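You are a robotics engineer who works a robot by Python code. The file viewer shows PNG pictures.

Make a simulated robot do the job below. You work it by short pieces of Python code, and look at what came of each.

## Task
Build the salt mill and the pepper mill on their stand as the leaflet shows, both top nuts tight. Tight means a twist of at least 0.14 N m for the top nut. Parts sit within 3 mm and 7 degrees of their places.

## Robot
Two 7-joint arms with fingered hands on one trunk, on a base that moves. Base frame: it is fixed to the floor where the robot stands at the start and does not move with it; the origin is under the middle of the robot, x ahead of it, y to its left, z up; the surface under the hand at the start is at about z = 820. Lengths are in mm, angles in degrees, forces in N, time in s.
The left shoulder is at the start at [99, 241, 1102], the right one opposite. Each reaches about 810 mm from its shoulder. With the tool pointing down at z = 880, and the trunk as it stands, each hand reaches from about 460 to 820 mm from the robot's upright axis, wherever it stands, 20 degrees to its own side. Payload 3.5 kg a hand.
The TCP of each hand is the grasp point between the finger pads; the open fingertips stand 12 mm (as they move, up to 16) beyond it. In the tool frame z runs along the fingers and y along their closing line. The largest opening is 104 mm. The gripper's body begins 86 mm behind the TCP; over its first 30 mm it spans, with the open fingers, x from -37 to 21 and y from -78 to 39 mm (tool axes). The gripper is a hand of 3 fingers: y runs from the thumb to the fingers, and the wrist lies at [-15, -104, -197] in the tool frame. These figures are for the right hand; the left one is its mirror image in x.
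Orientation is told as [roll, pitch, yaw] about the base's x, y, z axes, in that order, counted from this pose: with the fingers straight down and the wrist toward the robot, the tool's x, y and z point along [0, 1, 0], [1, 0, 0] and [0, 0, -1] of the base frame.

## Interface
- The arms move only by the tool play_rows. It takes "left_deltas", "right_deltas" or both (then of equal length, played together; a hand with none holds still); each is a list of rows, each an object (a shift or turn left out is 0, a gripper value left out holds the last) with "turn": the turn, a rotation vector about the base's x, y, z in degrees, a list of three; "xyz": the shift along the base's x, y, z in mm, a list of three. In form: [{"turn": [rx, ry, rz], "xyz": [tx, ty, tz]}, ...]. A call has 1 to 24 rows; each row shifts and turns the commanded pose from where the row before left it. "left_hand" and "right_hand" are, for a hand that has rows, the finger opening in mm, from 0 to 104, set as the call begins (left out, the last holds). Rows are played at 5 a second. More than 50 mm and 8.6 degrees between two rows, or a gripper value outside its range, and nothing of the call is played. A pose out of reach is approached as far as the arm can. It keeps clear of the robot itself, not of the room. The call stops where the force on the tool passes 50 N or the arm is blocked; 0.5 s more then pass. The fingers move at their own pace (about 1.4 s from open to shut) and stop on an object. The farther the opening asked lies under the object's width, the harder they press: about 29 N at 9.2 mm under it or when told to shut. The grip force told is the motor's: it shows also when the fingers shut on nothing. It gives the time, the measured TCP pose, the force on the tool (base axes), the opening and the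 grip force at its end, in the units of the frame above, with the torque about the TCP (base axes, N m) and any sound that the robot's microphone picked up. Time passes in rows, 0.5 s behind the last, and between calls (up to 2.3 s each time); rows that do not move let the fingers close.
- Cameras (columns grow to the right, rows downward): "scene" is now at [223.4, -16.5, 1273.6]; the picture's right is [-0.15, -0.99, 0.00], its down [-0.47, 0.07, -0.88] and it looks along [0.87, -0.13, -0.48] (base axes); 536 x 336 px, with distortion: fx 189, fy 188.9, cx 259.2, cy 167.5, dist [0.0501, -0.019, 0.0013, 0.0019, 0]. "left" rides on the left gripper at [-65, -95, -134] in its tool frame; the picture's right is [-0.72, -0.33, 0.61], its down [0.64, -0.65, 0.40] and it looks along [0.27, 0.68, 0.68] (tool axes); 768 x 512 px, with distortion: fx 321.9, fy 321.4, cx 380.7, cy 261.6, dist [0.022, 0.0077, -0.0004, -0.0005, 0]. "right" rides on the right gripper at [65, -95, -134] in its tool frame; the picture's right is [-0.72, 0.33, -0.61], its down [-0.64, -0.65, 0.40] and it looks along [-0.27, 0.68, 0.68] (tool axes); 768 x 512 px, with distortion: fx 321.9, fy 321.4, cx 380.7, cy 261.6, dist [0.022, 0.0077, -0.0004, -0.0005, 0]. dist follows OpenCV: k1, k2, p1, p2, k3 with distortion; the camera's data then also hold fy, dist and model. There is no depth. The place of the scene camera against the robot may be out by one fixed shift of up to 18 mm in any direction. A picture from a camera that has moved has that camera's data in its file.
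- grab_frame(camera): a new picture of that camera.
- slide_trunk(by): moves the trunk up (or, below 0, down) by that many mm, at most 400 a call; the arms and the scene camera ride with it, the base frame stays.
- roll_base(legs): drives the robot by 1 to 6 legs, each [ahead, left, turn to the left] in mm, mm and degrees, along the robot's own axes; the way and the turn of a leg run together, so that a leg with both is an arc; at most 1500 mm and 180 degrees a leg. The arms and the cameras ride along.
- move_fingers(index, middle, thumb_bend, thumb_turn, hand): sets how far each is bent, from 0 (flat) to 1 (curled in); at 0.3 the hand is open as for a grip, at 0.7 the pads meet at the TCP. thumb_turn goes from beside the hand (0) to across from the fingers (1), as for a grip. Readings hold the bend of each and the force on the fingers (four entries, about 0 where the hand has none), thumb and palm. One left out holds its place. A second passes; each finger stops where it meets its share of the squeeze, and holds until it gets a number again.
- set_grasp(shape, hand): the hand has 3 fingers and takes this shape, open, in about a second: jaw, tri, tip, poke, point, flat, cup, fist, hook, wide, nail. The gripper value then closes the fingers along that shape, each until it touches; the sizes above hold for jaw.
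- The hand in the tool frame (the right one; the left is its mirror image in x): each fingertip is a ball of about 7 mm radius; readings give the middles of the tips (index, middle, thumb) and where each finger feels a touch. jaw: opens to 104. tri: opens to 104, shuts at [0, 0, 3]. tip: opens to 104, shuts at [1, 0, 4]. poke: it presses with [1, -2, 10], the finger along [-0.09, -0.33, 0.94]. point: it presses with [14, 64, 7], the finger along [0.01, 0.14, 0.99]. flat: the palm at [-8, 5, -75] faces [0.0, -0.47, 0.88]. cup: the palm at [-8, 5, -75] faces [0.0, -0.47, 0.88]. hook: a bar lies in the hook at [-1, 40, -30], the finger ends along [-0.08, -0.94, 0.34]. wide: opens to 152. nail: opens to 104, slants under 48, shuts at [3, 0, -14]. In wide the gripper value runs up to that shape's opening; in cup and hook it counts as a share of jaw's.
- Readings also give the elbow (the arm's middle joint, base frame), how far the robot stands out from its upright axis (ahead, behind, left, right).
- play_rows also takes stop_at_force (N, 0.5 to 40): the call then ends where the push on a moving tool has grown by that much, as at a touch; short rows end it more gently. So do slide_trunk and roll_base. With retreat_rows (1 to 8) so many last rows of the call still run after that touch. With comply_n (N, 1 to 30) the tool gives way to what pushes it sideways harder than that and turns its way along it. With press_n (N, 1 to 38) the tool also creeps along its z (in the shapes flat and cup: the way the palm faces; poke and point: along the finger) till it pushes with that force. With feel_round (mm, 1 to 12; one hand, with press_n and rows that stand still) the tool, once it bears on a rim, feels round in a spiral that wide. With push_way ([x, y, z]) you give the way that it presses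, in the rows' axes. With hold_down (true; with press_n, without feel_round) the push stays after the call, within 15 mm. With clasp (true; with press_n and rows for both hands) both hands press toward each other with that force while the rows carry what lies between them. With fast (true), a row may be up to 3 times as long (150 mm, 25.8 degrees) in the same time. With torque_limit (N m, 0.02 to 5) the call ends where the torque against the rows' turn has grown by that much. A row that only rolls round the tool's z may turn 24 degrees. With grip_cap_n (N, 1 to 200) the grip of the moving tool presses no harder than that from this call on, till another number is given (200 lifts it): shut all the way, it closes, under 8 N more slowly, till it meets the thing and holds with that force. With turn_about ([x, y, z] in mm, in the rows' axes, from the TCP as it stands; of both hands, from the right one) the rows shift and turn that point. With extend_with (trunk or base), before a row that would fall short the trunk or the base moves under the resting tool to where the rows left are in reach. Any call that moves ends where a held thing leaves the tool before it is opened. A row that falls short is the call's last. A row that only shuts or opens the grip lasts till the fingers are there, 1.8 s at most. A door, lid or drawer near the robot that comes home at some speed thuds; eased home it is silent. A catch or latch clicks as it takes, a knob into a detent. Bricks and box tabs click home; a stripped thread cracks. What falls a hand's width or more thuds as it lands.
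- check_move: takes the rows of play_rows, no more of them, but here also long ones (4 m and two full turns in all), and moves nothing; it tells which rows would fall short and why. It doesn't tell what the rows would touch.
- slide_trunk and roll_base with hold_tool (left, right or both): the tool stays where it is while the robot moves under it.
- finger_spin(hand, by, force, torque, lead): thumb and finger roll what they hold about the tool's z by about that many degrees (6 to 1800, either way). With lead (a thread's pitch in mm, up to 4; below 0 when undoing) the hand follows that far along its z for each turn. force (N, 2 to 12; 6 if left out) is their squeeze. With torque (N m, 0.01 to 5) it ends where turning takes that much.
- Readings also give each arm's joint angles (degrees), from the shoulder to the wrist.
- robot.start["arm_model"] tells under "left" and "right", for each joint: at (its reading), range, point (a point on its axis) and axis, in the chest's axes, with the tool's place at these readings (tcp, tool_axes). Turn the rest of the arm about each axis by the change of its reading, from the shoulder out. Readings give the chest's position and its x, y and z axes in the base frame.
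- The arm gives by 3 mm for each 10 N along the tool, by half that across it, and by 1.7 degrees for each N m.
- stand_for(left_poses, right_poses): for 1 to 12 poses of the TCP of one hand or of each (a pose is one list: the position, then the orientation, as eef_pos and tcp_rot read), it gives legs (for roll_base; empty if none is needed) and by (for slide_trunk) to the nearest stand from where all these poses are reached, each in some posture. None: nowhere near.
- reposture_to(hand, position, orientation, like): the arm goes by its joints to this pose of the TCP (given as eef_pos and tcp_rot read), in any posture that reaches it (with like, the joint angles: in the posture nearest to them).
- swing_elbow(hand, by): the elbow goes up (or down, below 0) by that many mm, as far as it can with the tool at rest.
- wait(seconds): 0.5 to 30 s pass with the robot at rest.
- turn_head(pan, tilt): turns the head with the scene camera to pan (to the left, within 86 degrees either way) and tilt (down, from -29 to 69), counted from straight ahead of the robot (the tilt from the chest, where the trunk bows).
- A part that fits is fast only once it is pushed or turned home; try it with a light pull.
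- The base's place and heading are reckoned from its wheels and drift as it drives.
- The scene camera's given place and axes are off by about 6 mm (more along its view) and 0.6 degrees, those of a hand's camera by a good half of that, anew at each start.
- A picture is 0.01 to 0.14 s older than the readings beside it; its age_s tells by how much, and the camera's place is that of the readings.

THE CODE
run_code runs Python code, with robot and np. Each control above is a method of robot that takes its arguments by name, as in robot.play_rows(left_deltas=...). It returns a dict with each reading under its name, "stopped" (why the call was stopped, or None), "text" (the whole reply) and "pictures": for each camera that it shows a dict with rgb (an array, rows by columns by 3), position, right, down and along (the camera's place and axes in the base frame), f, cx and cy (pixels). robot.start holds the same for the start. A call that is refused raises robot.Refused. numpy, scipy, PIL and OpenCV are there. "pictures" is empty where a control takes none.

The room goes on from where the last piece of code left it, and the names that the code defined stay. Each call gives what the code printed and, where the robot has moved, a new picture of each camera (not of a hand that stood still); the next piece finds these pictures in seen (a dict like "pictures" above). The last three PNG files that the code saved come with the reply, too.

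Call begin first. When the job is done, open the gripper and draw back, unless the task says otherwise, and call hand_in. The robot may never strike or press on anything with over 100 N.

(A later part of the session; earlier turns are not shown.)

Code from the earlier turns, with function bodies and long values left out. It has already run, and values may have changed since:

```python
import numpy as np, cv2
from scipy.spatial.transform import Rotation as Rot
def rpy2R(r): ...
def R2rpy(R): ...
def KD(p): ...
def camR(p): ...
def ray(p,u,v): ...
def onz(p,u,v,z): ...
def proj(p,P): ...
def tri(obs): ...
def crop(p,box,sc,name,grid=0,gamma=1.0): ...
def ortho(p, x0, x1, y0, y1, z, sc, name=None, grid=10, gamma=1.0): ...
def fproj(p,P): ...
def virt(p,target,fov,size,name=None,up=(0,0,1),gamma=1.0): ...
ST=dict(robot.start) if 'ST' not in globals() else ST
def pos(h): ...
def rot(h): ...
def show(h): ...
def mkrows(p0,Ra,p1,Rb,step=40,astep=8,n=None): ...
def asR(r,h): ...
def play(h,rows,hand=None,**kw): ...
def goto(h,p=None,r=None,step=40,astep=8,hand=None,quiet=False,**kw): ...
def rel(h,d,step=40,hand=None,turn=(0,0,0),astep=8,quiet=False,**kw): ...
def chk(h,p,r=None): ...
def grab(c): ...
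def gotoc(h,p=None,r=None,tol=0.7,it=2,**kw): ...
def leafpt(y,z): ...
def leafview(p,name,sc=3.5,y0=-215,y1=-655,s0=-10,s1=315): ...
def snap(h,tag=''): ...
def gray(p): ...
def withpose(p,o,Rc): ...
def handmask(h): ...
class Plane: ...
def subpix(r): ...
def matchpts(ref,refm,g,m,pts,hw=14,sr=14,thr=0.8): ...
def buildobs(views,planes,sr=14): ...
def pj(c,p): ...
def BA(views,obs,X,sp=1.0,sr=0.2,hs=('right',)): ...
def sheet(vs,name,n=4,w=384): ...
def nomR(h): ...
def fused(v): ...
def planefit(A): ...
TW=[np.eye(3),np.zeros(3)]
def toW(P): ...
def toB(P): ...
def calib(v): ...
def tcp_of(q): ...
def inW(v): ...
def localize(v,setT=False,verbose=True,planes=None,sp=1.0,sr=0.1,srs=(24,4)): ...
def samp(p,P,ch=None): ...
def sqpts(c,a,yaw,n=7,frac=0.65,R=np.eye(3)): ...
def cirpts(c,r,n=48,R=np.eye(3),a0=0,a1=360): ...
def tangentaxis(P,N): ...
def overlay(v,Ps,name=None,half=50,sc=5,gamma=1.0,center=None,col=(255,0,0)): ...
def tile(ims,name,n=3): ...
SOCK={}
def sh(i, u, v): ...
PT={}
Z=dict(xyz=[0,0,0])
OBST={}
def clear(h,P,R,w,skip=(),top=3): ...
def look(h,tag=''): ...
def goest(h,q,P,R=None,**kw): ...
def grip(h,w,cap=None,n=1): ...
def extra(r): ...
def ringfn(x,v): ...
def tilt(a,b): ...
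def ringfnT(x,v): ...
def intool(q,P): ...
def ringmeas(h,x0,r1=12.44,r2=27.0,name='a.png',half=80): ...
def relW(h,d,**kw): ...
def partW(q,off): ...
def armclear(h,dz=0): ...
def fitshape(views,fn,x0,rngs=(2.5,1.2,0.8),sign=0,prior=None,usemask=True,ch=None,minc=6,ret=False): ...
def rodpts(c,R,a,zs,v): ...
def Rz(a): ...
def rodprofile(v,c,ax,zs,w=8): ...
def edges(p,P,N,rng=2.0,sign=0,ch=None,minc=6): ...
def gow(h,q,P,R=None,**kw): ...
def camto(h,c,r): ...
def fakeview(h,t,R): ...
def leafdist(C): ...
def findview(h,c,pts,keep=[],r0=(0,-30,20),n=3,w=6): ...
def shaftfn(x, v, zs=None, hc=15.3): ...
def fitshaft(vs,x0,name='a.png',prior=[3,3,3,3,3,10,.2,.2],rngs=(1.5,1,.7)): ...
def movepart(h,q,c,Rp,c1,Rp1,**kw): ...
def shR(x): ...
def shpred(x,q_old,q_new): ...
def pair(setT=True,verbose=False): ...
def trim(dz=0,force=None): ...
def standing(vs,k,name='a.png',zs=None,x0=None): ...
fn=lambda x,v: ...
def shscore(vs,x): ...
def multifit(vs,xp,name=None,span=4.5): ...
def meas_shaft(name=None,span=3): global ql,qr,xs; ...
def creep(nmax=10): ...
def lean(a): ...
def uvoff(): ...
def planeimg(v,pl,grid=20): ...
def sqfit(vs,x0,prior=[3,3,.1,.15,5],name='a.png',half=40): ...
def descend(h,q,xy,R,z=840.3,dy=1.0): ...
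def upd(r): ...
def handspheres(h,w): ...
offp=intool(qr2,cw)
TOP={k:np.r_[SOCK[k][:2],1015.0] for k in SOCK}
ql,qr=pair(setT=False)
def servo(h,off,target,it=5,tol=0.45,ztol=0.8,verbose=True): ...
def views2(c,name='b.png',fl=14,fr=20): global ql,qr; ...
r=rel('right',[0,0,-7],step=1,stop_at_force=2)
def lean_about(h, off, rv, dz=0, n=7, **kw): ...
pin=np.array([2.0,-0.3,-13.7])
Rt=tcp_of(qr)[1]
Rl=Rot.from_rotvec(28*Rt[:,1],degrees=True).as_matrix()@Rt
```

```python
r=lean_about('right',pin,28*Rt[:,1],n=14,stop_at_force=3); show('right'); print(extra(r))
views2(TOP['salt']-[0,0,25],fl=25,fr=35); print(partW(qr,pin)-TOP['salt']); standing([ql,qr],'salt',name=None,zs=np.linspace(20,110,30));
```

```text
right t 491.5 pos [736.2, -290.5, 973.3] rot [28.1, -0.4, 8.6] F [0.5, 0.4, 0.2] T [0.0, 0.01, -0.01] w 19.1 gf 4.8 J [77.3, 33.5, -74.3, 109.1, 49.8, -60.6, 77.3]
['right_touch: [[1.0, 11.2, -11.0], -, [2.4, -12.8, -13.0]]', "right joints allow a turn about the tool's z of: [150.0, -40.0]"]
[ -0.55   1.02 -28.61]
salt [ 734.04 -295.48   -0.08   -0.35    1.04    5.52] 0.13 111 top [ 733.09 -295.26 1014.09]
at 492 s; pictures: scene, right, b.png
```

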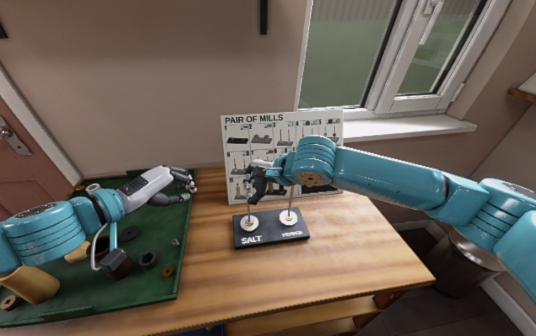

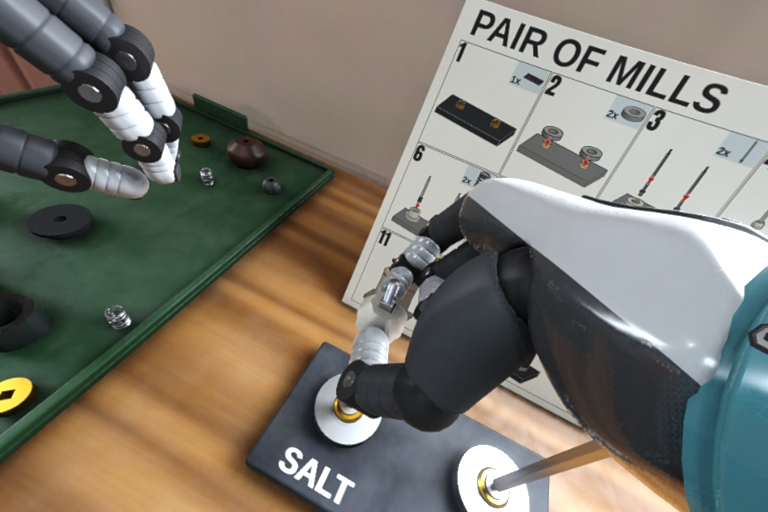

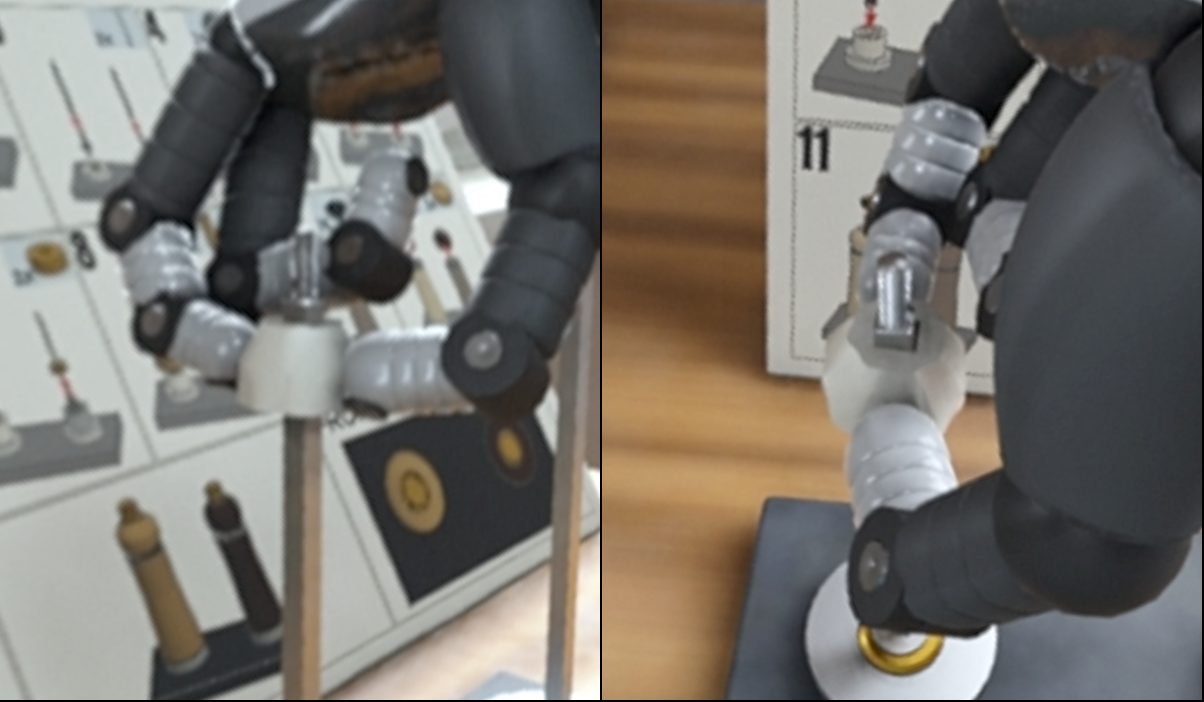

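```python
def leaddown(h,k,pin,zend,seg=40,force=2.5):
    while True:
        q=localize(snap(h),setT=True,verbose=False,srs=(8,3)); c=partW(q,pin); e=np.r_[SOCK[k][:2],zend]-c; print('pin',c-np.r_[SOCK[k][:2],0],ST[h+'_force'],q['ok'])
        if e[2]>-1: return True
        e[2]=max(e[2],-seg); r=relW(h,e,step=4,stop_at_force=force,quiet=True)
        if r['stopped']: return False
ok=leaddown('right','salt',pin,870); print(ok); show('right')
views2(SOCK['salt'][:3]+[0,0,10],fl=20,fr=35)
```

```text
pin [ -0.36   1.01 986.39] [-0.2, -0.2, -0.8] True
pin [ -0.68  -0.45 947.54] [0.0, -0.5, -0.9] True
pin [  0.5    0.44 908.44] [0.3, -0.5, -0.1] True
pin [  0.74   1.02 870.99] [0.0, -1.8, 0.9] True
True
right t 501.8 pos [736.6, -289.6, 857.3] rot [28.0, -0.3, 8.6] F [0.0, -1.8, 0.9] T [0.0, 0.0, 0.0] w 19.1 gf 5.3 J [66.0, 31.7, -80.2, 100.2, 37.2, -47.7, 77.6]
at 502 s; pictures: scene, right, b.png
```

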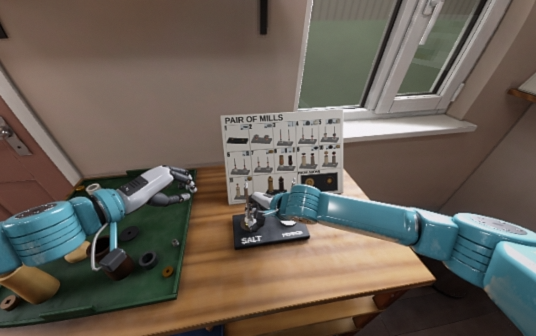

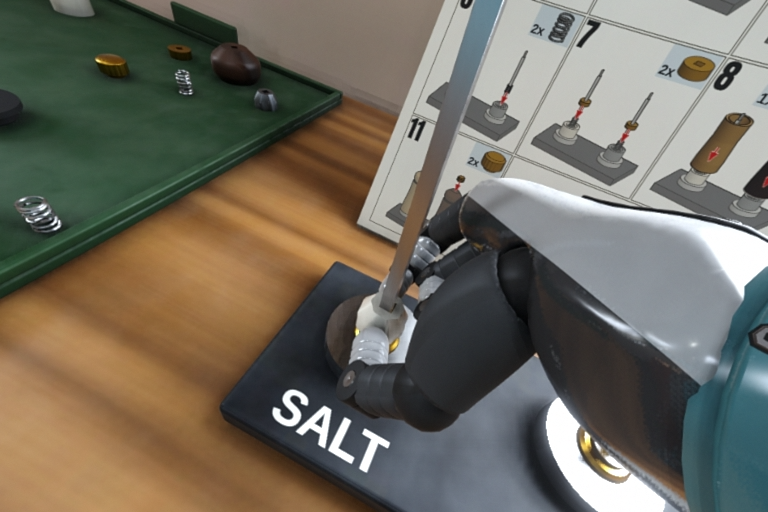

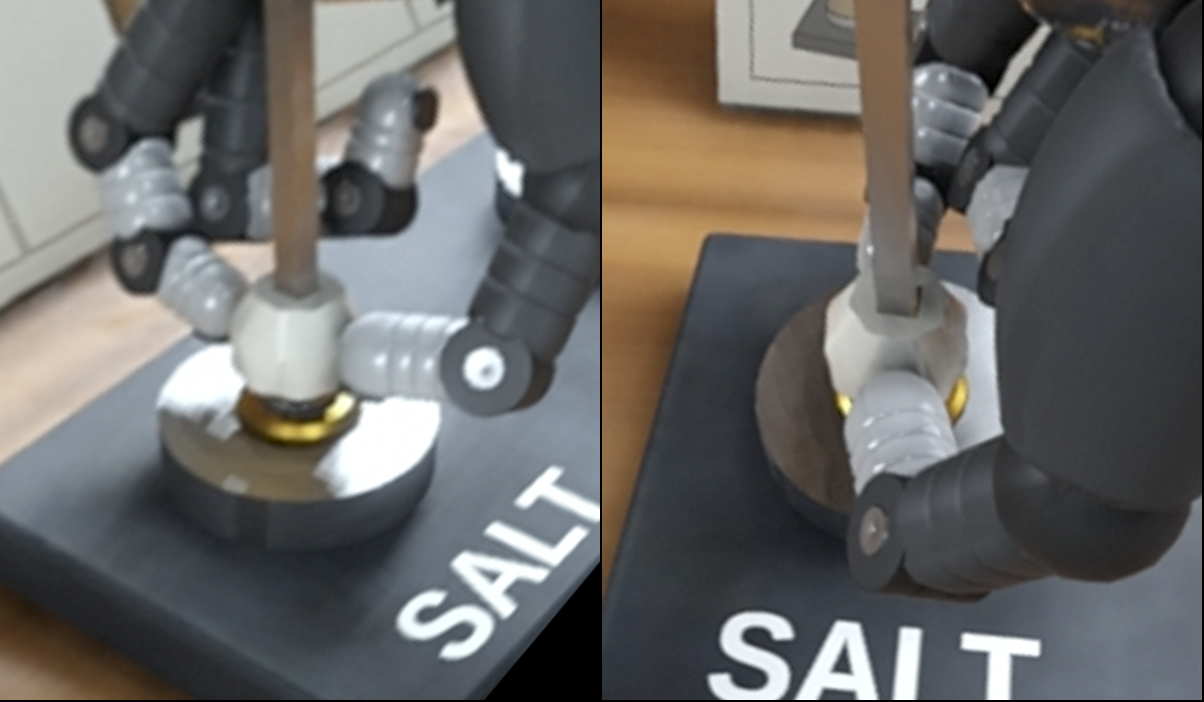

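```python
r=grip('right',40,n=3)
rel('right',[0,-4,30],step=6,stop_at_force=3,quiet=True)
rel('right',[0,-2,150],step=20,stop_at_force=4)
views2(SOCK['salt'][:3]+[0,0,10],fl=14,fr=14)
def sqtop(vs,k,z0):
    return sqfit(vs,[*SOCK[k][:2],z0,6.4,3.6],name=None)
fn=lambda x,v:cirpts(np.r_[SOCK['salt'][:2],x[0]],x[1])
print(fitshape([ql],fn,[875.6,7.8],prior=[3,.3],usemask=False))
standing([ql,qr],'salt',name=None,zs=np.linspace(30,140,30));
```

```text
grip 38.4 gf 0.0 ff [0.0, 0.0, 0.0, 0.0, 0.0, 0.0] F [0.0, 0.6, -0.4] [[1.1, 26.7, -13.7], [-8.6, -3.8, -47.2], [1.3, -27.8, -15.2]]
right t 512.0 pos [737.0, -294.9, 1038.1] rot [28.0, -0.3, 8.6] F [-0.4, 0.8, 0.3] T [0.02, 0.03, -0.03] w 38.4 gf 0.0 J [85.0, 33.8, -71.6, 109.8, 58.5, -65.6, 76.3]
(array([875.32,   8.48]), 0.244, 41)
salt [ 734.29 -295.63   -1.33   -1.21    0.3     5.51] 0.127 130 top [ 730.95 -291.98 1014.02]
at 513 s; pictures: scene, right, b.png
```

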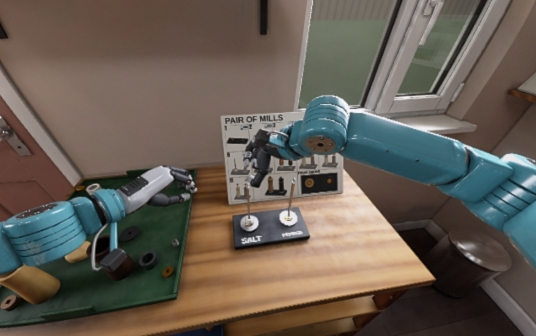

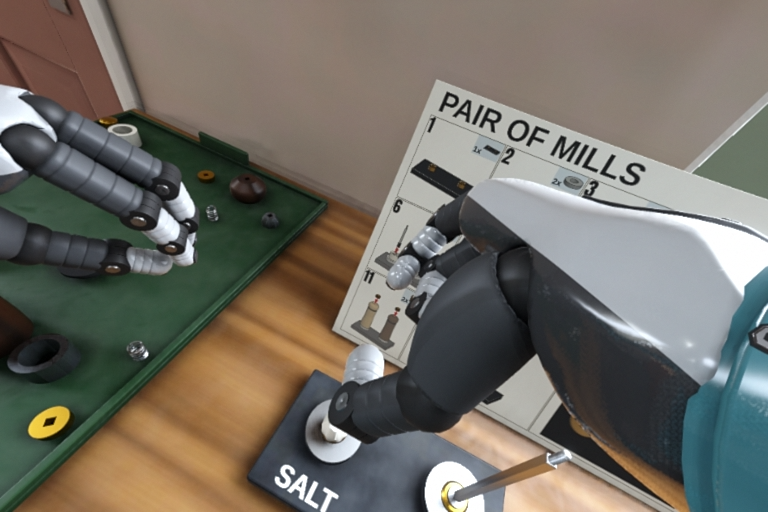

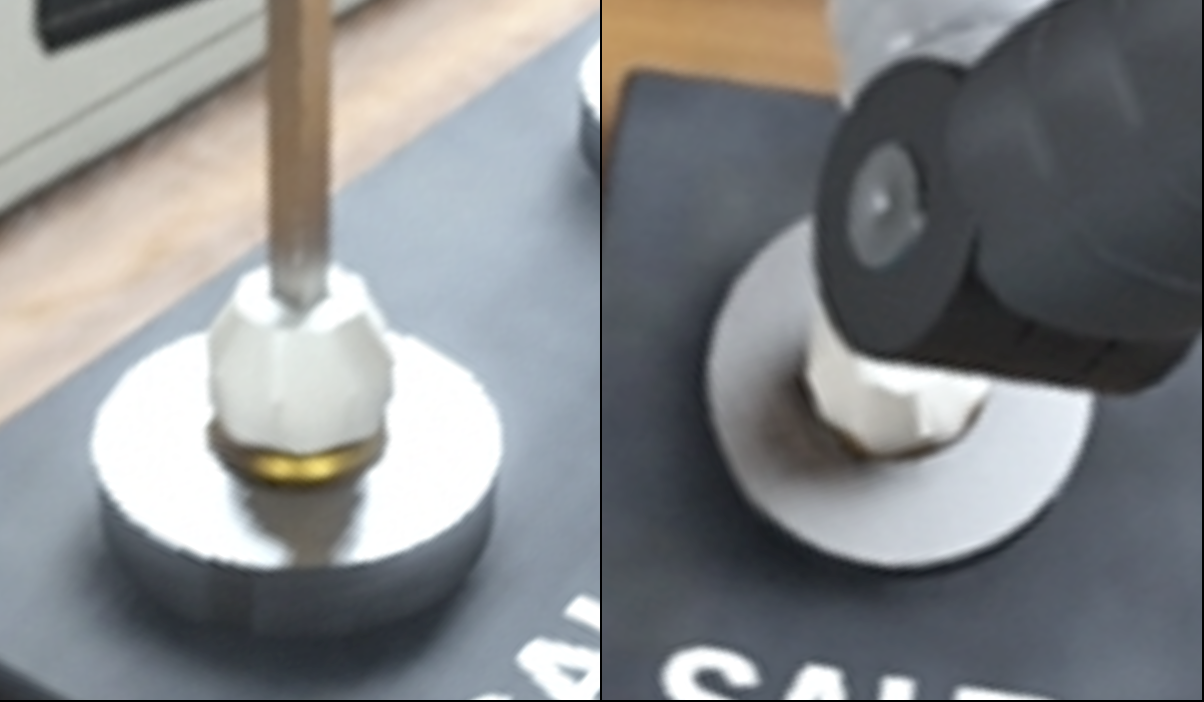

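```python
OBST['stS']=(734,-295.5,13,877)
rel('right',[0,0,60],quiet=True); goto('right',toB([640,-560,1130]),[0,-10,10],quiet=True)
upd(robot.set_grasp(shape='tri',hand='right')); grip('right',90,n=2); grip('right',6,cap=200,n=2)
goto('left',toB([760,-60,1100]),[0,0,-12],quiet=True,hand=80)
upd(robot.set_grasp(shape='nail',hand='left')); grip('left',37,n=3)
upd(robot.slide_trunk(by=-70)); print(ST['chest position']); show('left'); show('right')
localize(snap('right'),setT=True,sp=3,sr=.5)
cd=PT['coneD']; Rp=rpy2R([0,0,-12]); Pp=np.r_[cd[:2],822.3]+2.2*Rp[:,0]
print(clear('left',Pp,Rp,37,skip=('coneD',),top=4),chk('left',toB(Pp),Rp)[:200])
```

```text
grip 91.0 gf 0.1 ff [0.1, 0.0, 0.0, 0.0, 0.1, 0.0] F [0.1, 0.1, -0.8] [[8.3, 49.6, 6.1], [-8.5, 50.5, 4.2], [-0.1, -51.5, 3.2]]
grip 4.0 gf 0.0 ff [0.1, 0.0, 0.0, 0.1, 0.1, 0.0] F [-1.0, 0.1, -0.3] [[7.2, 10.1, 4.2], [-8.6, 10.2, 4.1], [-0.8, -9.7, 2.9]]
grip 36.5 gf 0.1 ff [0.0, 0.0, 0.0, 0.1, 0.1, 0.1] F [0.1, -0.5, 1.6] [[-1.0, 24.3, -14.1], [9.2, -4.5, -47.7], [-1.3, -26.9, -14.5]]
[286.3, -280.1, 1123.6]
left t 527.2 pos [759.9, -58.1, 1032.2] rot [-0.2, 0.0, -11.6] F [-0.5, -0.3, 0.2] T [0.0, -0.01, -0.01] w 36.5 gf 0.1 J [89.1, 49.9, -51.8, 112.6, 66.3, -92.8, 41.8]
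right t 527.2 pos [642.6, -560.7, 1060.4] rot [0.2, -9.8, 10.0] F [0.9, -0.3, -0.5] T [0.0, 0.03, 0.02] w 4.0 gf 0.1 J [75.0, 77.7, -29.7, 140.6, 77.4, -85.1, 48.1]
loc right n 227 med 0.05 d [-0.34  0.41  0.59 -0.03  0.03  0.09]
[(28.1, 'headD', 6), (40.3, 'sprB', 10), (97.8, 'nutA', 14), (114.4, 'washB', 6)] every row is in reach
left fingertips at the last pose, as now bent (base frame): [[961.0, -54.0, 835.0], [935.0, -37.0, 868.0], [910.0, -42.0, 836.0]]
at 528 s; pictures: scene, right, left
```

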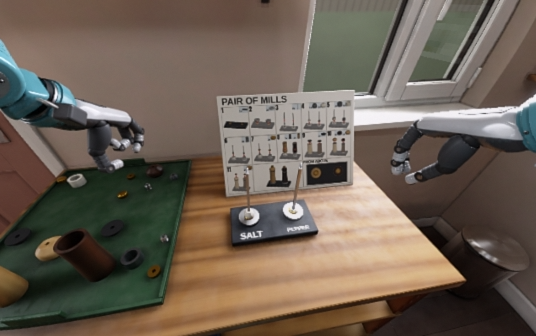

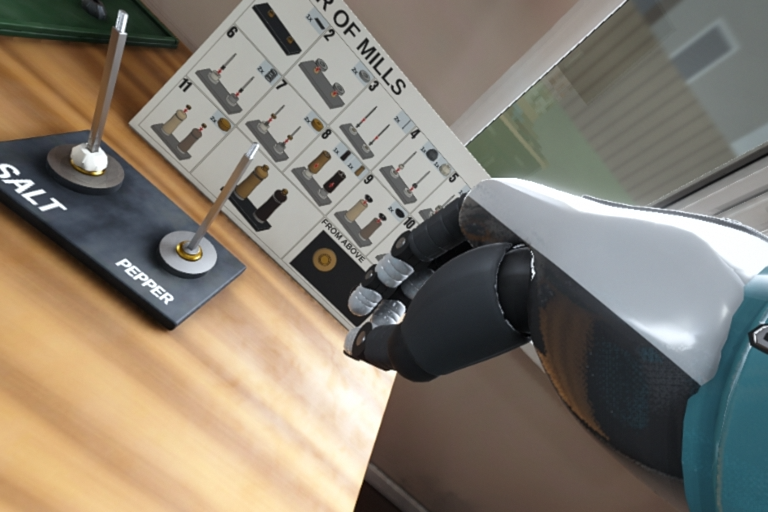

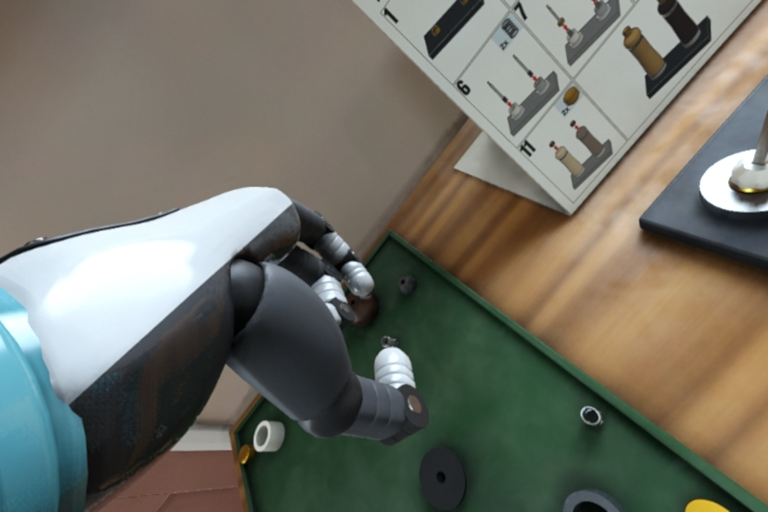

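```python
goto('left',toB(Pp+[0,0,130]),Rp,quiet=True); print(armclear('left',-130))
upd(robot.swing_elbow(hand='left',by=60)); print(armclear('left',-130))
goto('left',toB(Pp+[0,0,50]),Rp,step=20); print(armclear('left',-50)); q=inW(snap('left'))
cd=sqfit([q],np.r_[cd[:2],844.8,6.3,cd[4]]); print(tcp_of(q)[0])
ortho(q,cd[0]-20,cd[0]+20,cd[1]-20,cd[1]+20,836,15,'b.png',grid=5,gamma=0.5);
```

```text
([(10, 'bodyD'), (49, 'bodyL')], array([580.03,  85.44, 996.76]))
([(48, 'bodyD'), (83, 'bodyL')], array([ 574.74,  100.04, 1056.06]))
left t 531.8 pos [939.2, -48.3, 875.9] rot [-0.1, 0.1, -12.1] F [-0.8, 0.0, -0.5] T [-0.01, -0.04, 0.01] w 36.5 gf 0.1 J [97.9, 31.2, -92.5, 58.3, 77.5, -49.1, 20.5]
([(58, 'bodyD'), (95, 'bodyL')], array([ 578.43,   94.24, 1067.06]))
sq [933.76 -47.96 844.8    6.44  73.44] 0.067 28
[935.9  -47.82 875.99]
at 532 s; pictures: scene, left, a.png, b.png
```

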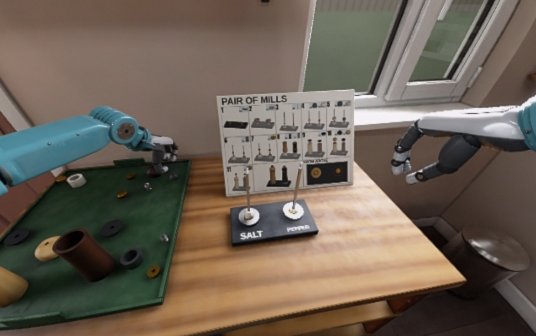

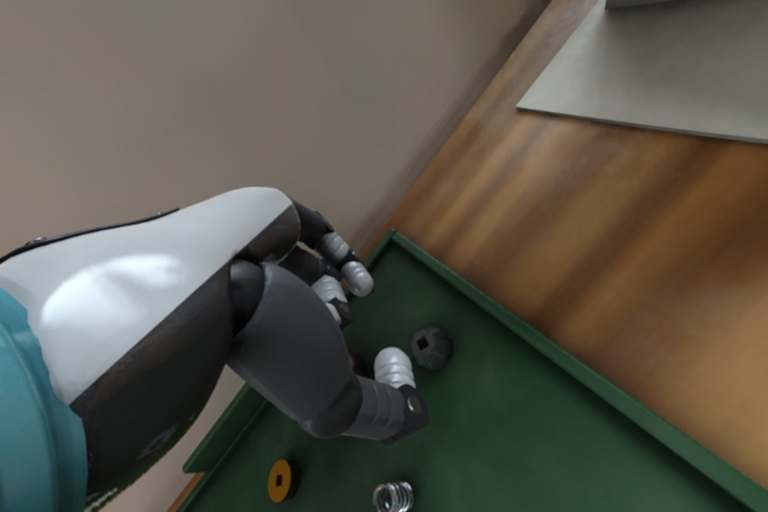

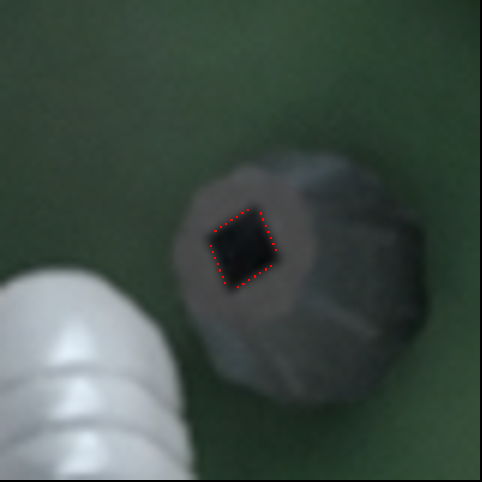

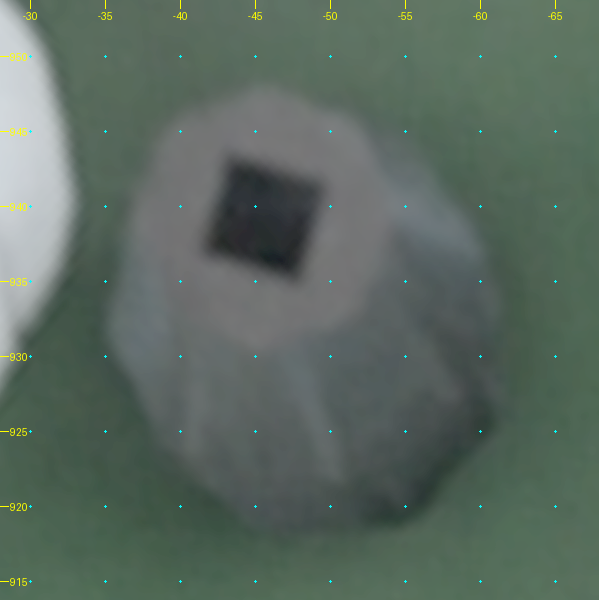

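```python
def nailpick(h,q,x,R,meas,floor=828.8,cx=None,cap=5):
    cx=(2.0 if h=='right' else -1.9) if cx is None else cx
    tgt=lambda x:np.r_[x[:2],floor-7]-cx*R[:,0]+0.3*R[:,1]
    gow(h,q,tgt(x)+[0,0,22],R,step=8,stop_at_force=3); q=inW(snap(h)); x=meas(q,x); print('tool',intool(q,x))
    gow(h,q,tgt(x)+[0,0,4],R,step=4,stop_at_force=3)
    for i in range(3):
        q=inW(snap(h)); x=meas(q,x); t=intool(q,x); print('tool',t)
        if abs(t[0]-cx)<0.7 and abs(t[1])<1.5: break
        relW(h,(t[0]-cx)*R[:,0]+(t[1]+0.3)*R[:,1],quiet=True)
    r=upd(robot.play_rows(**{h+'_deltas':[Z]*5},press_n=3)); print(ST[h+'_force'],r.get(h+'_touch'))
    if ST[h+'_force'][2]<1.5: r=upd(robot.play_rows(**{h+'_deltas':[Z]*4},press_n=3)); print(ST[h+'_force'],r.get(h+'_touch'))
    q=inW(snap(h)); x=meas(q,x); print('down tool',intool(q,x),tcp_of(q)[0][2]-floor)
    return q,x
def nailclose(h,cap=5,lift=10):
    r=upd(robot.play_rows(**{h+'_deltas':[Z]*3,h+'_hand':0},grip_cap_n=cap,press_n=3)); print(ST[h+'_grip_width'],ST[h+'_finger forces'],r.get(h+'_touch'))
    r=upd(robot.play_rows(**{h+'_deltas':[Z]*2})); 
    r=rel(h,[0,0,lift],step=5,quiet=True); print(ST[h+'_grip_width'],ST[h+'_finger forces'],r.get(h+'_touch'))
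q,cd=nailpick('left',q,cd,Rp,lambda q,x:sqfit([q],x,name=None))
nailclose('left')
q=inW(snap('left')); cd=sqfit([q],np.r_[partW(q,[-1.9,-0.3,-23]),cd[3:]]); offp=intool(q,cd); print(offp)
```

```text
sq [934.26 -48.98 844.8    6.5   73.7 ] 0.054 28
tool [-0.51 -1.04 -0.07]
sq [933.88 -48.31 844.8    6.53  73.58] 0.052 28
tool [ -1.59  -0.52 -20.2 ]
[-0.4, 0.8, 3.5] [[-5.5, 21.9, -6.8], None, [-0.2, -25.0, -6.9]]
sq [934.88 -47.8  844.81   6.57  73.85] 0.062 28
down tool [ -0.89   0.35 -22.02] -6.0206665517583815
21.6 [4.0, 0.0, 0.0, 0.0, 1.7, 0.1] [[-5.1, 12.8, -9.7], None, [-2.8, -13.7, -14.6]]
19.1 [5.3, 0.0, 0.0, 0.1, 5.3, 0.1] [[-2.5, 12.1, -14.2], None, [-1.0, -11.6, -13.4]]
sq [933.69 -48.95 852.39   6.55  71.99] 0.078 28
[ -1.64  -0.37 -23.  ]
at 542 s; pictures: scene, left, a.png
```

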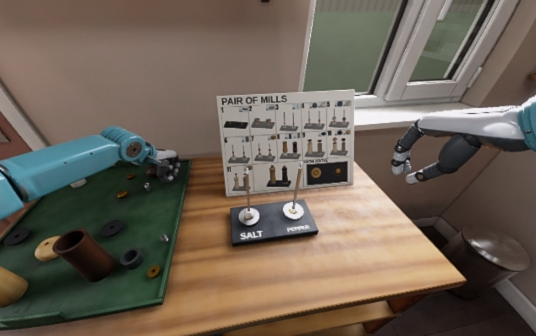

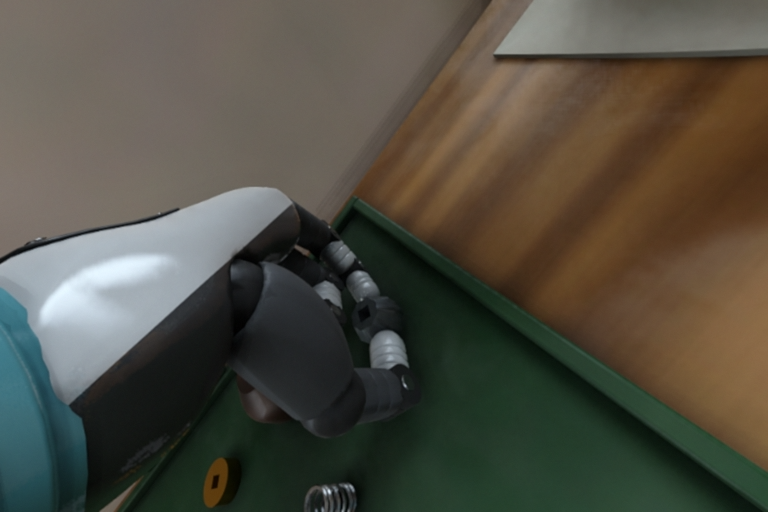

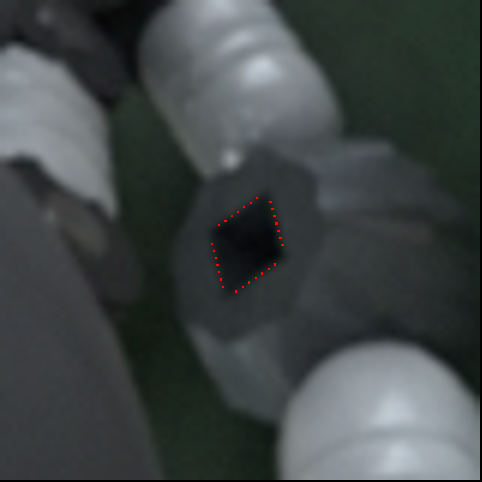

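```python
del OBST['coneD']; yawrel=cd[4]-R2rpy(tcp_of(q)[1])[2]; ypl=(3.6-yawrel+45)%90-45; print(ypl)
rel('left',[-10,0,120],step=15,quiet=True); goto('left',toB([800,-100,1070]),[0,0,0],quiet=True,step=30)
for c in ([590,-620,1040],[620,-650,1040]):
  for o_ in findview('right',c,[[741,-415,870],[741,-415,1000],[741,-415,1060]],keep=[(658,-495,60,1400),(741,-415,90,1200)],r0=(0,-35,30),n=2): print(c,o_,chk('right',toB(o_[4]),o_[3])[:80].split('\n')[0])
```

```text
9.390855506925845
[590, -620, 1040] (np.float64(81.20491502812526), np.float32(89.77011), np.float64(0.62), [0, -40, 40], array([ 750.71, -567.52,  998.4 ])) every row is in reach
[590, -620, 1040] (np.float64(79.71756490980826), np.float32(104.09514), np.float64(0.59), [15, -40, 30], array([ 745.71, -560.82,  989.35])) every row is in reach
[620, -650, 1040] (np.float64(80.04715292478953), np.float32(63.03006), np.float64(0.68), [15, -40, 30], array([ 775.71, -590.82,  989.35])) every row is in reach
[620, -650, 1040] (np.float64(78.51652995299665), np.float32(94.54512), np.float64(0.59), [0, -40, 50], array([ 769.15, -570.41,  998.4 ])) every row is in reach
at 546 s; pictures: scene, left
```

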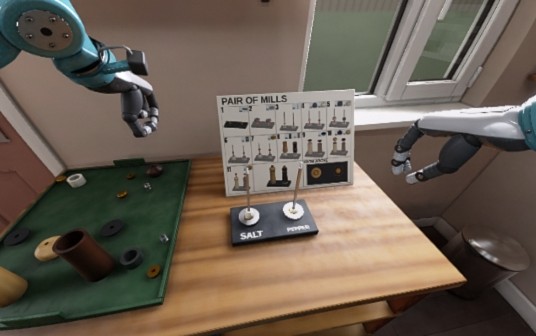

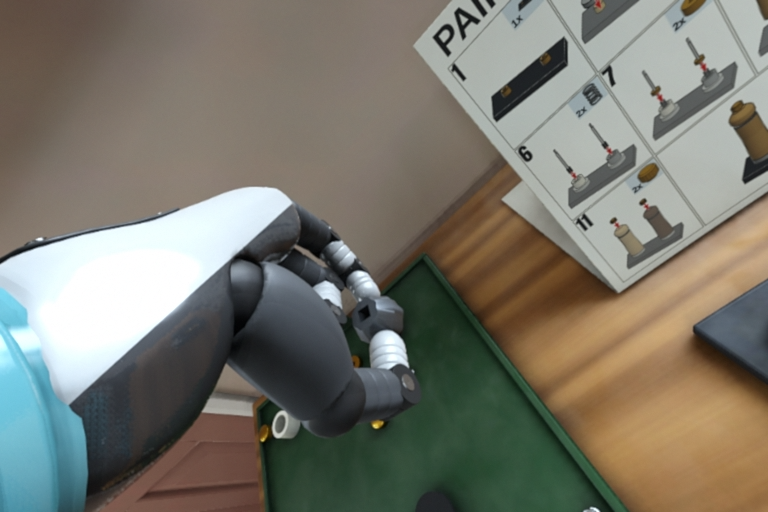

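```python
goto('right',toB([751,-572,1000]),[0,-40,40])
Rq=rpy2R([0,0,ypl])
goto('left',toB([741,-415,1060]),Rq,step=30); q=localize(snap('left'),setT=True,verbose=False)
gow('left',q,TOP['pepper']+[0,0,16+8]-Rq@offp,Rq,step=10,astep=5); print(armclear('left'))
ql,qr=pair(); cw=sqfit([ql],np.r_[partW(ql,offp),6.45,3.6],prior=[2,2,.1,.15,5],name=None); print(intool(ql,cw))
xs_,top=standing([ql,qr],'pepper',name=None,zs=np.linspace(40,140,30)); standing([ql,qr],'salt',name=None,zs=np.linspace(40,140,30))
c=TOP['pepper']+[0,0,6]; tile([virt(v,c,f_,(600,700),gamma=0.8)['rgb'] for v,f_ in ((ql,20),(qr,14))],'b.png',2)
```

```text
right t 547.5 pos [749.9, -573.7, 998.9] rot [0.2, -39.9, 39.8] F [-1.2, 0.2, -0.3] T [-0.02, -0.01, -0.01] w 4.0 gf 0.1 J [49.5, 87.0, -42.9, 115.7, 138.0, -15.7, -54.1]
left t 550.1 pos [743.4, -415.1, 1061.0] rot [0.3, 0.0, 9.7] F [-0.3, -0.3, 0.2] T [0.01, 0.06, -0.03] w 19.0 gf 5.0 J [123.2, -15.5, -88.8, 64.6, 73.5, -94.7, 88.0]
([(171, 'shP'), (176, 'shS')], array([ 579.92, -139.33, 1207.07]))
sq [ 740.68 -414.22 1038.77    6.42    1.68] 0.075 28
[ -1.51  -0.59 -23.  ]
pepper [ 741.58 -415.16   -0.4     0.29    3.81    5.65] 0.108 176 top [ 742.37 -414.06 1014.18]
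salt [ 735.22 -295.99   -2.33    1.11  -11.11    4.34] 0.096 81 top [ 738.27 -289.6  1013.93]
at 553 s; pictures: scene, right, left, b.png
```

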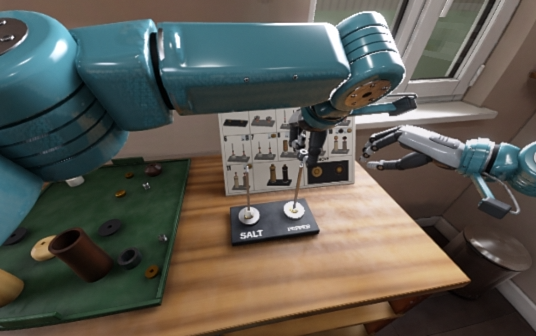

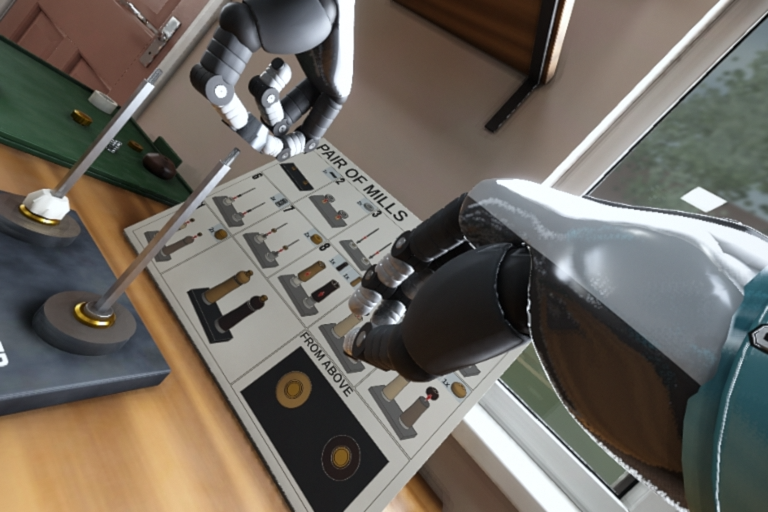

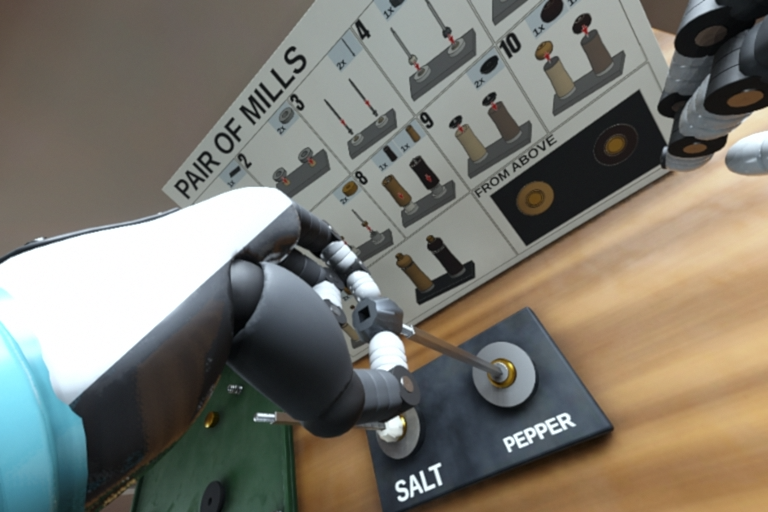

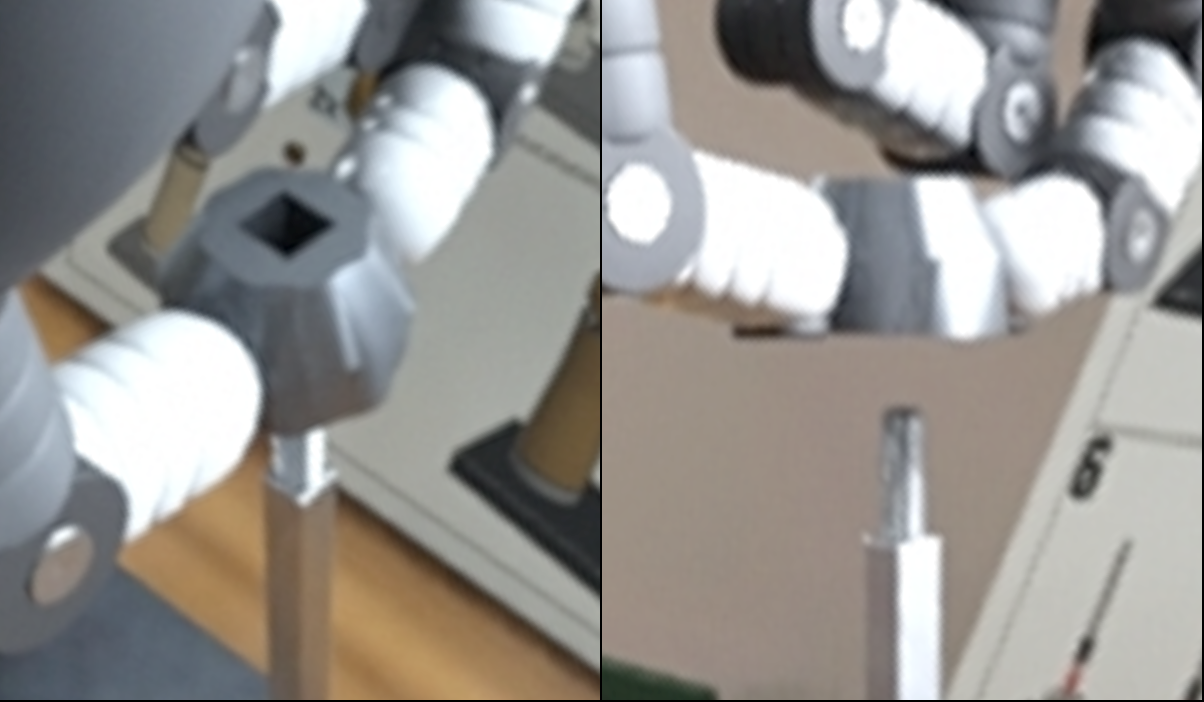

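```python
def views2(c,name='b.png',fl=14,fr=20):
    global ql,qr
    ql,qr=pair(setT=False); tile([virt(v,c,f_,(600,700),gamma=0.8)['rgb'] for v,f_ in ((ql,fl),(qr,fr))],name,2)
def thread(h,k,offp,H,square=True):
    T=TOP[k]
    q=servo(h,offp,T+[0,0,H+1.5])
    r=rel(h,[0,0,-6],step=1,stop_at_force=2,quiet=True)
    if r['stopped']: return 'tip'
    if square:
        q=servo(h,offp,T+[0,0,H-12.5],tol=0.35)
        r=rel(h,[0,0,-7],step=1,stop_at_force=2,quiet=True)
        if r['stopped']: return 'shoulder'
    return 'ok'
offp=intool(ql,cw); rel('left',[0,0,0],turn=[0,0,1.5],quiet=True)
print(thread('left','pepper',offp,16))
views2(TOP['pepper']-[0,0,10],fl=20,fr=14); print(partW(ql,offp)-TOP['pepper'],ST['left_force'])
```

```text
err [ 0.91 -0.93 -6.22] rot [-0.07  0.42 10.51] True
err [-1.46 -0.64 -0.09] rot [-0.08  0.43 10.5 ] True
err [-0.37  0.27 -1.  ] rot [-0.08  0.42 10.5 ] True
err [-0.4   0.26  0.17] rot [-0.08  0.43 10.5 ] True
err [-0.18  1.9  -7.44] rot [-0.08  0.44 10.5 ] True
err [ 0.04 -0.6   0.29] rot [-0.08  0.43 10.51] True
err [ 0.23  0.59 -0.6 ] rot [-0.07  0.43 10.5 ] True
err [ 0.01 -0.61 -0.43] rot [-0.09  0.42 10.51] True
err [ 0.21  0.57 -0.25] rot [-0.08  0.43 10.49] True
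ok
[-1.37 -0.44 -4.14] [-0.5, -0.6, 0.2]
at 566 s; pictures: scene, left, b.png
```

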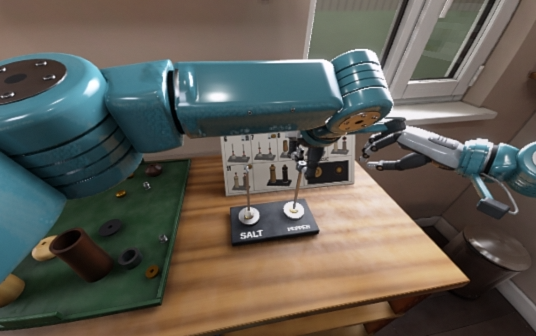

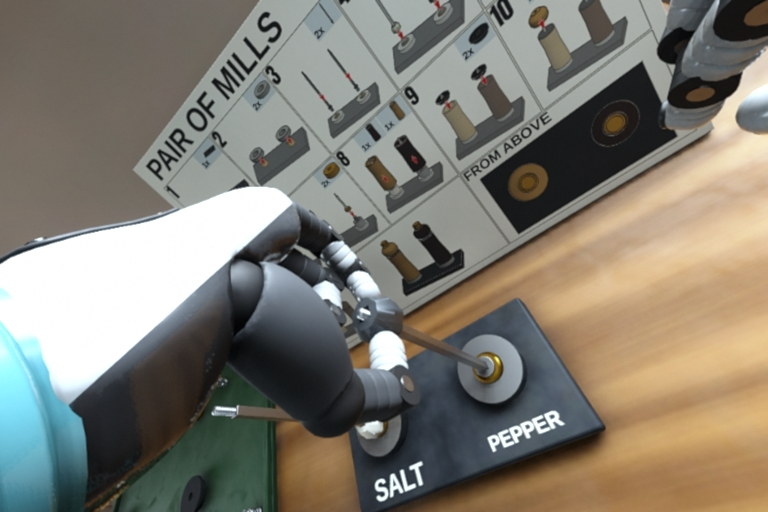

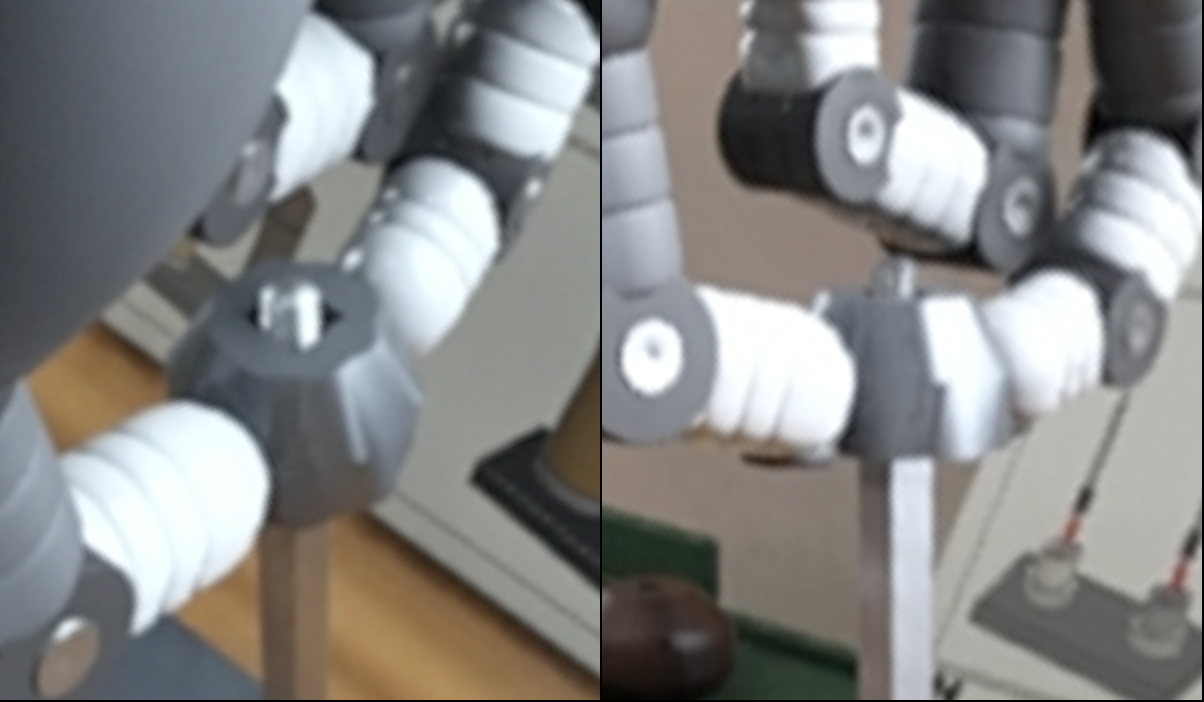

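```python
pinL=np.array([-1.7,-0.4,-13.7])
relW('left',[1.2,0.4,-14],step=2,stop_at_force=2,quiet=True)
Rt=tcp_of(ql)[1]; Rl=Rot.from_rotvec(-28*Rt[:,1],degrees=True).as_matrix()@Rt
for z in (985,940,870): 
    Pt=np.r_[TOP['pepper'][:2],z]-Rl@pinL; print(z,clear('left',Pt,Rl,20,top=4),chk('left',toB(Pt),Rl)[:60].split('\n')[0])
r=lean_about('left',pinL,-28*Rt[:,1],n=14,stop_at_force=3); show('left'); print(armclear('left',-115))
ok=leaddown('left','pepper',pinL,930); print(ok,armclear('left',-60))
```

```text
985 [(4.1, 'shP', 9), (47.0, 'shS', 16), (121.1, 'ringP', 0), (138.9, 'stS', 6)] every row is in reach
940 [(4.1, 'shP', 9), (32.6, 'shS', 16), (76.1, 'ringP', 0), (106.2, 'stS', 6)] every row is in reach
870 [(4.1, 'shP', 9), (6.1, 'ringP', 0), (32.6, 'shS', 16), (57.9, 'stS', 16)] every row is in reach
left t 571.3 pos [746.4, -420.5, 972.9] rot [-28.1, 0.4, 10.8] F [-0.1, 0.7, -0.6] T [-0.03, -0.02, 0.01] w 18.6 gf 4.8 J [108.5, 2.6, -90.5, 95.6, 52.6, -76.8, 119.6]
([(58, 'shS'), (88, 'shP')], array([ 611.9 ,  -55.36, 1075.18]))
pin [  0.71   0.09 986.94] [-0.5, 0.1, 0.4] True
pin [  0.14   0.06 947.35] [1.1, -1.2, 0.8] True
pin [  0.15   0.19 930.32] [0.6, -0.1, 0.5] True
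True ([(60, 'shS'), (90, 'shP')], array([ 614.43,  -58.75, 1074.29]))
at 577 s; pictures: scene, left
```

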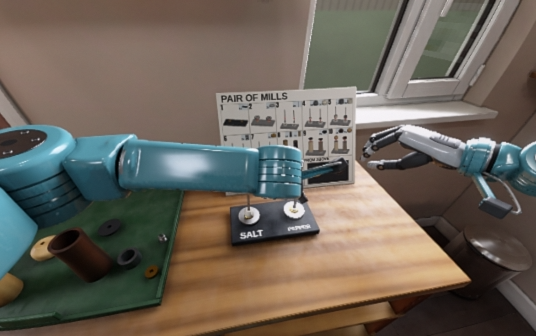

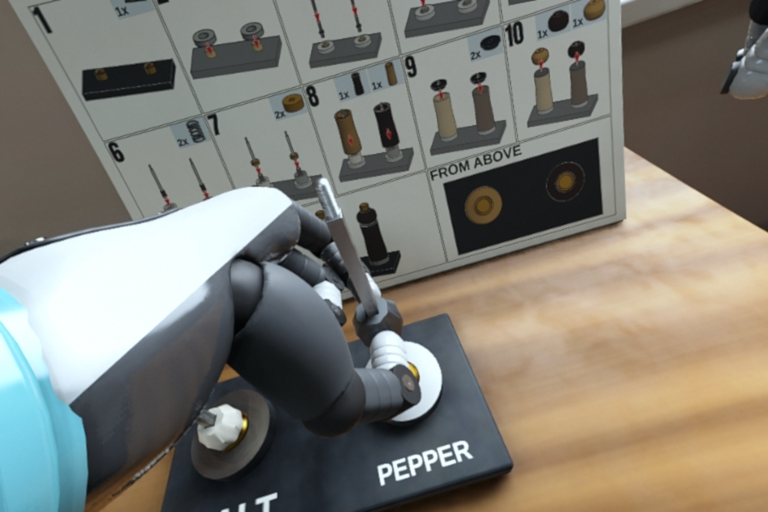

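```python
ok=leaddown('left','pepper',pinL,871); print(ok)
if ok:
    grip('left',40,n=3)
    rel('left',[0,4,30],step=6,stop_at_force=3,quiet=True); rel('left',[0,2,160],step=20,stop_at_force=4)
    views2(SOCK['pepper'][:3]+[0,0,10],fl=14,fr=14)
    for k in SOCK: print(k,fitshape([qr],lambda x,v:cirpts(np.r_[SOCK[k][:2],x[0]],x[1]),[875.6,8.2],prior=[3,.3],usemask=False))
```

```text
pin [  0.18   0.19 930.38] [0.6, -0.7, -0.6] True
pin [ -0.33   0.99 890.48] [-0.1, -0.2, -1.0] True
pin [ -0.56  -0.29 871.28] [0.2, -0.2, 0.8] True
True
grip 40.8 gf 0.2 ff [0.0, 0.0, 0.1, 0.1, 0.0, 0.1] F [0.0, 0.7, -0.2] [[-1.2, 27.2, -14.2], [9.4, -4.3, -47.1], [-1.2, -27.6, -15.0]]
left t 593.0 pos [745.8, -417.0, 1047.5] rot [-28.1, 0.3, 10.8] F [0.3, -0.3, 0.0] T [-0.04, -0.01, 0.02] w 40.9 gf 0.0 J [115.8, 2.8, -84.5, 93.1, 61.4, -80.4, 114.2]
salt (array([875.72,   8.35]), 0.303, 26)
pepper (array([875.56,   7.98]), 0.27, 36)
at 594 s; pictures: scene, left, b.png
```

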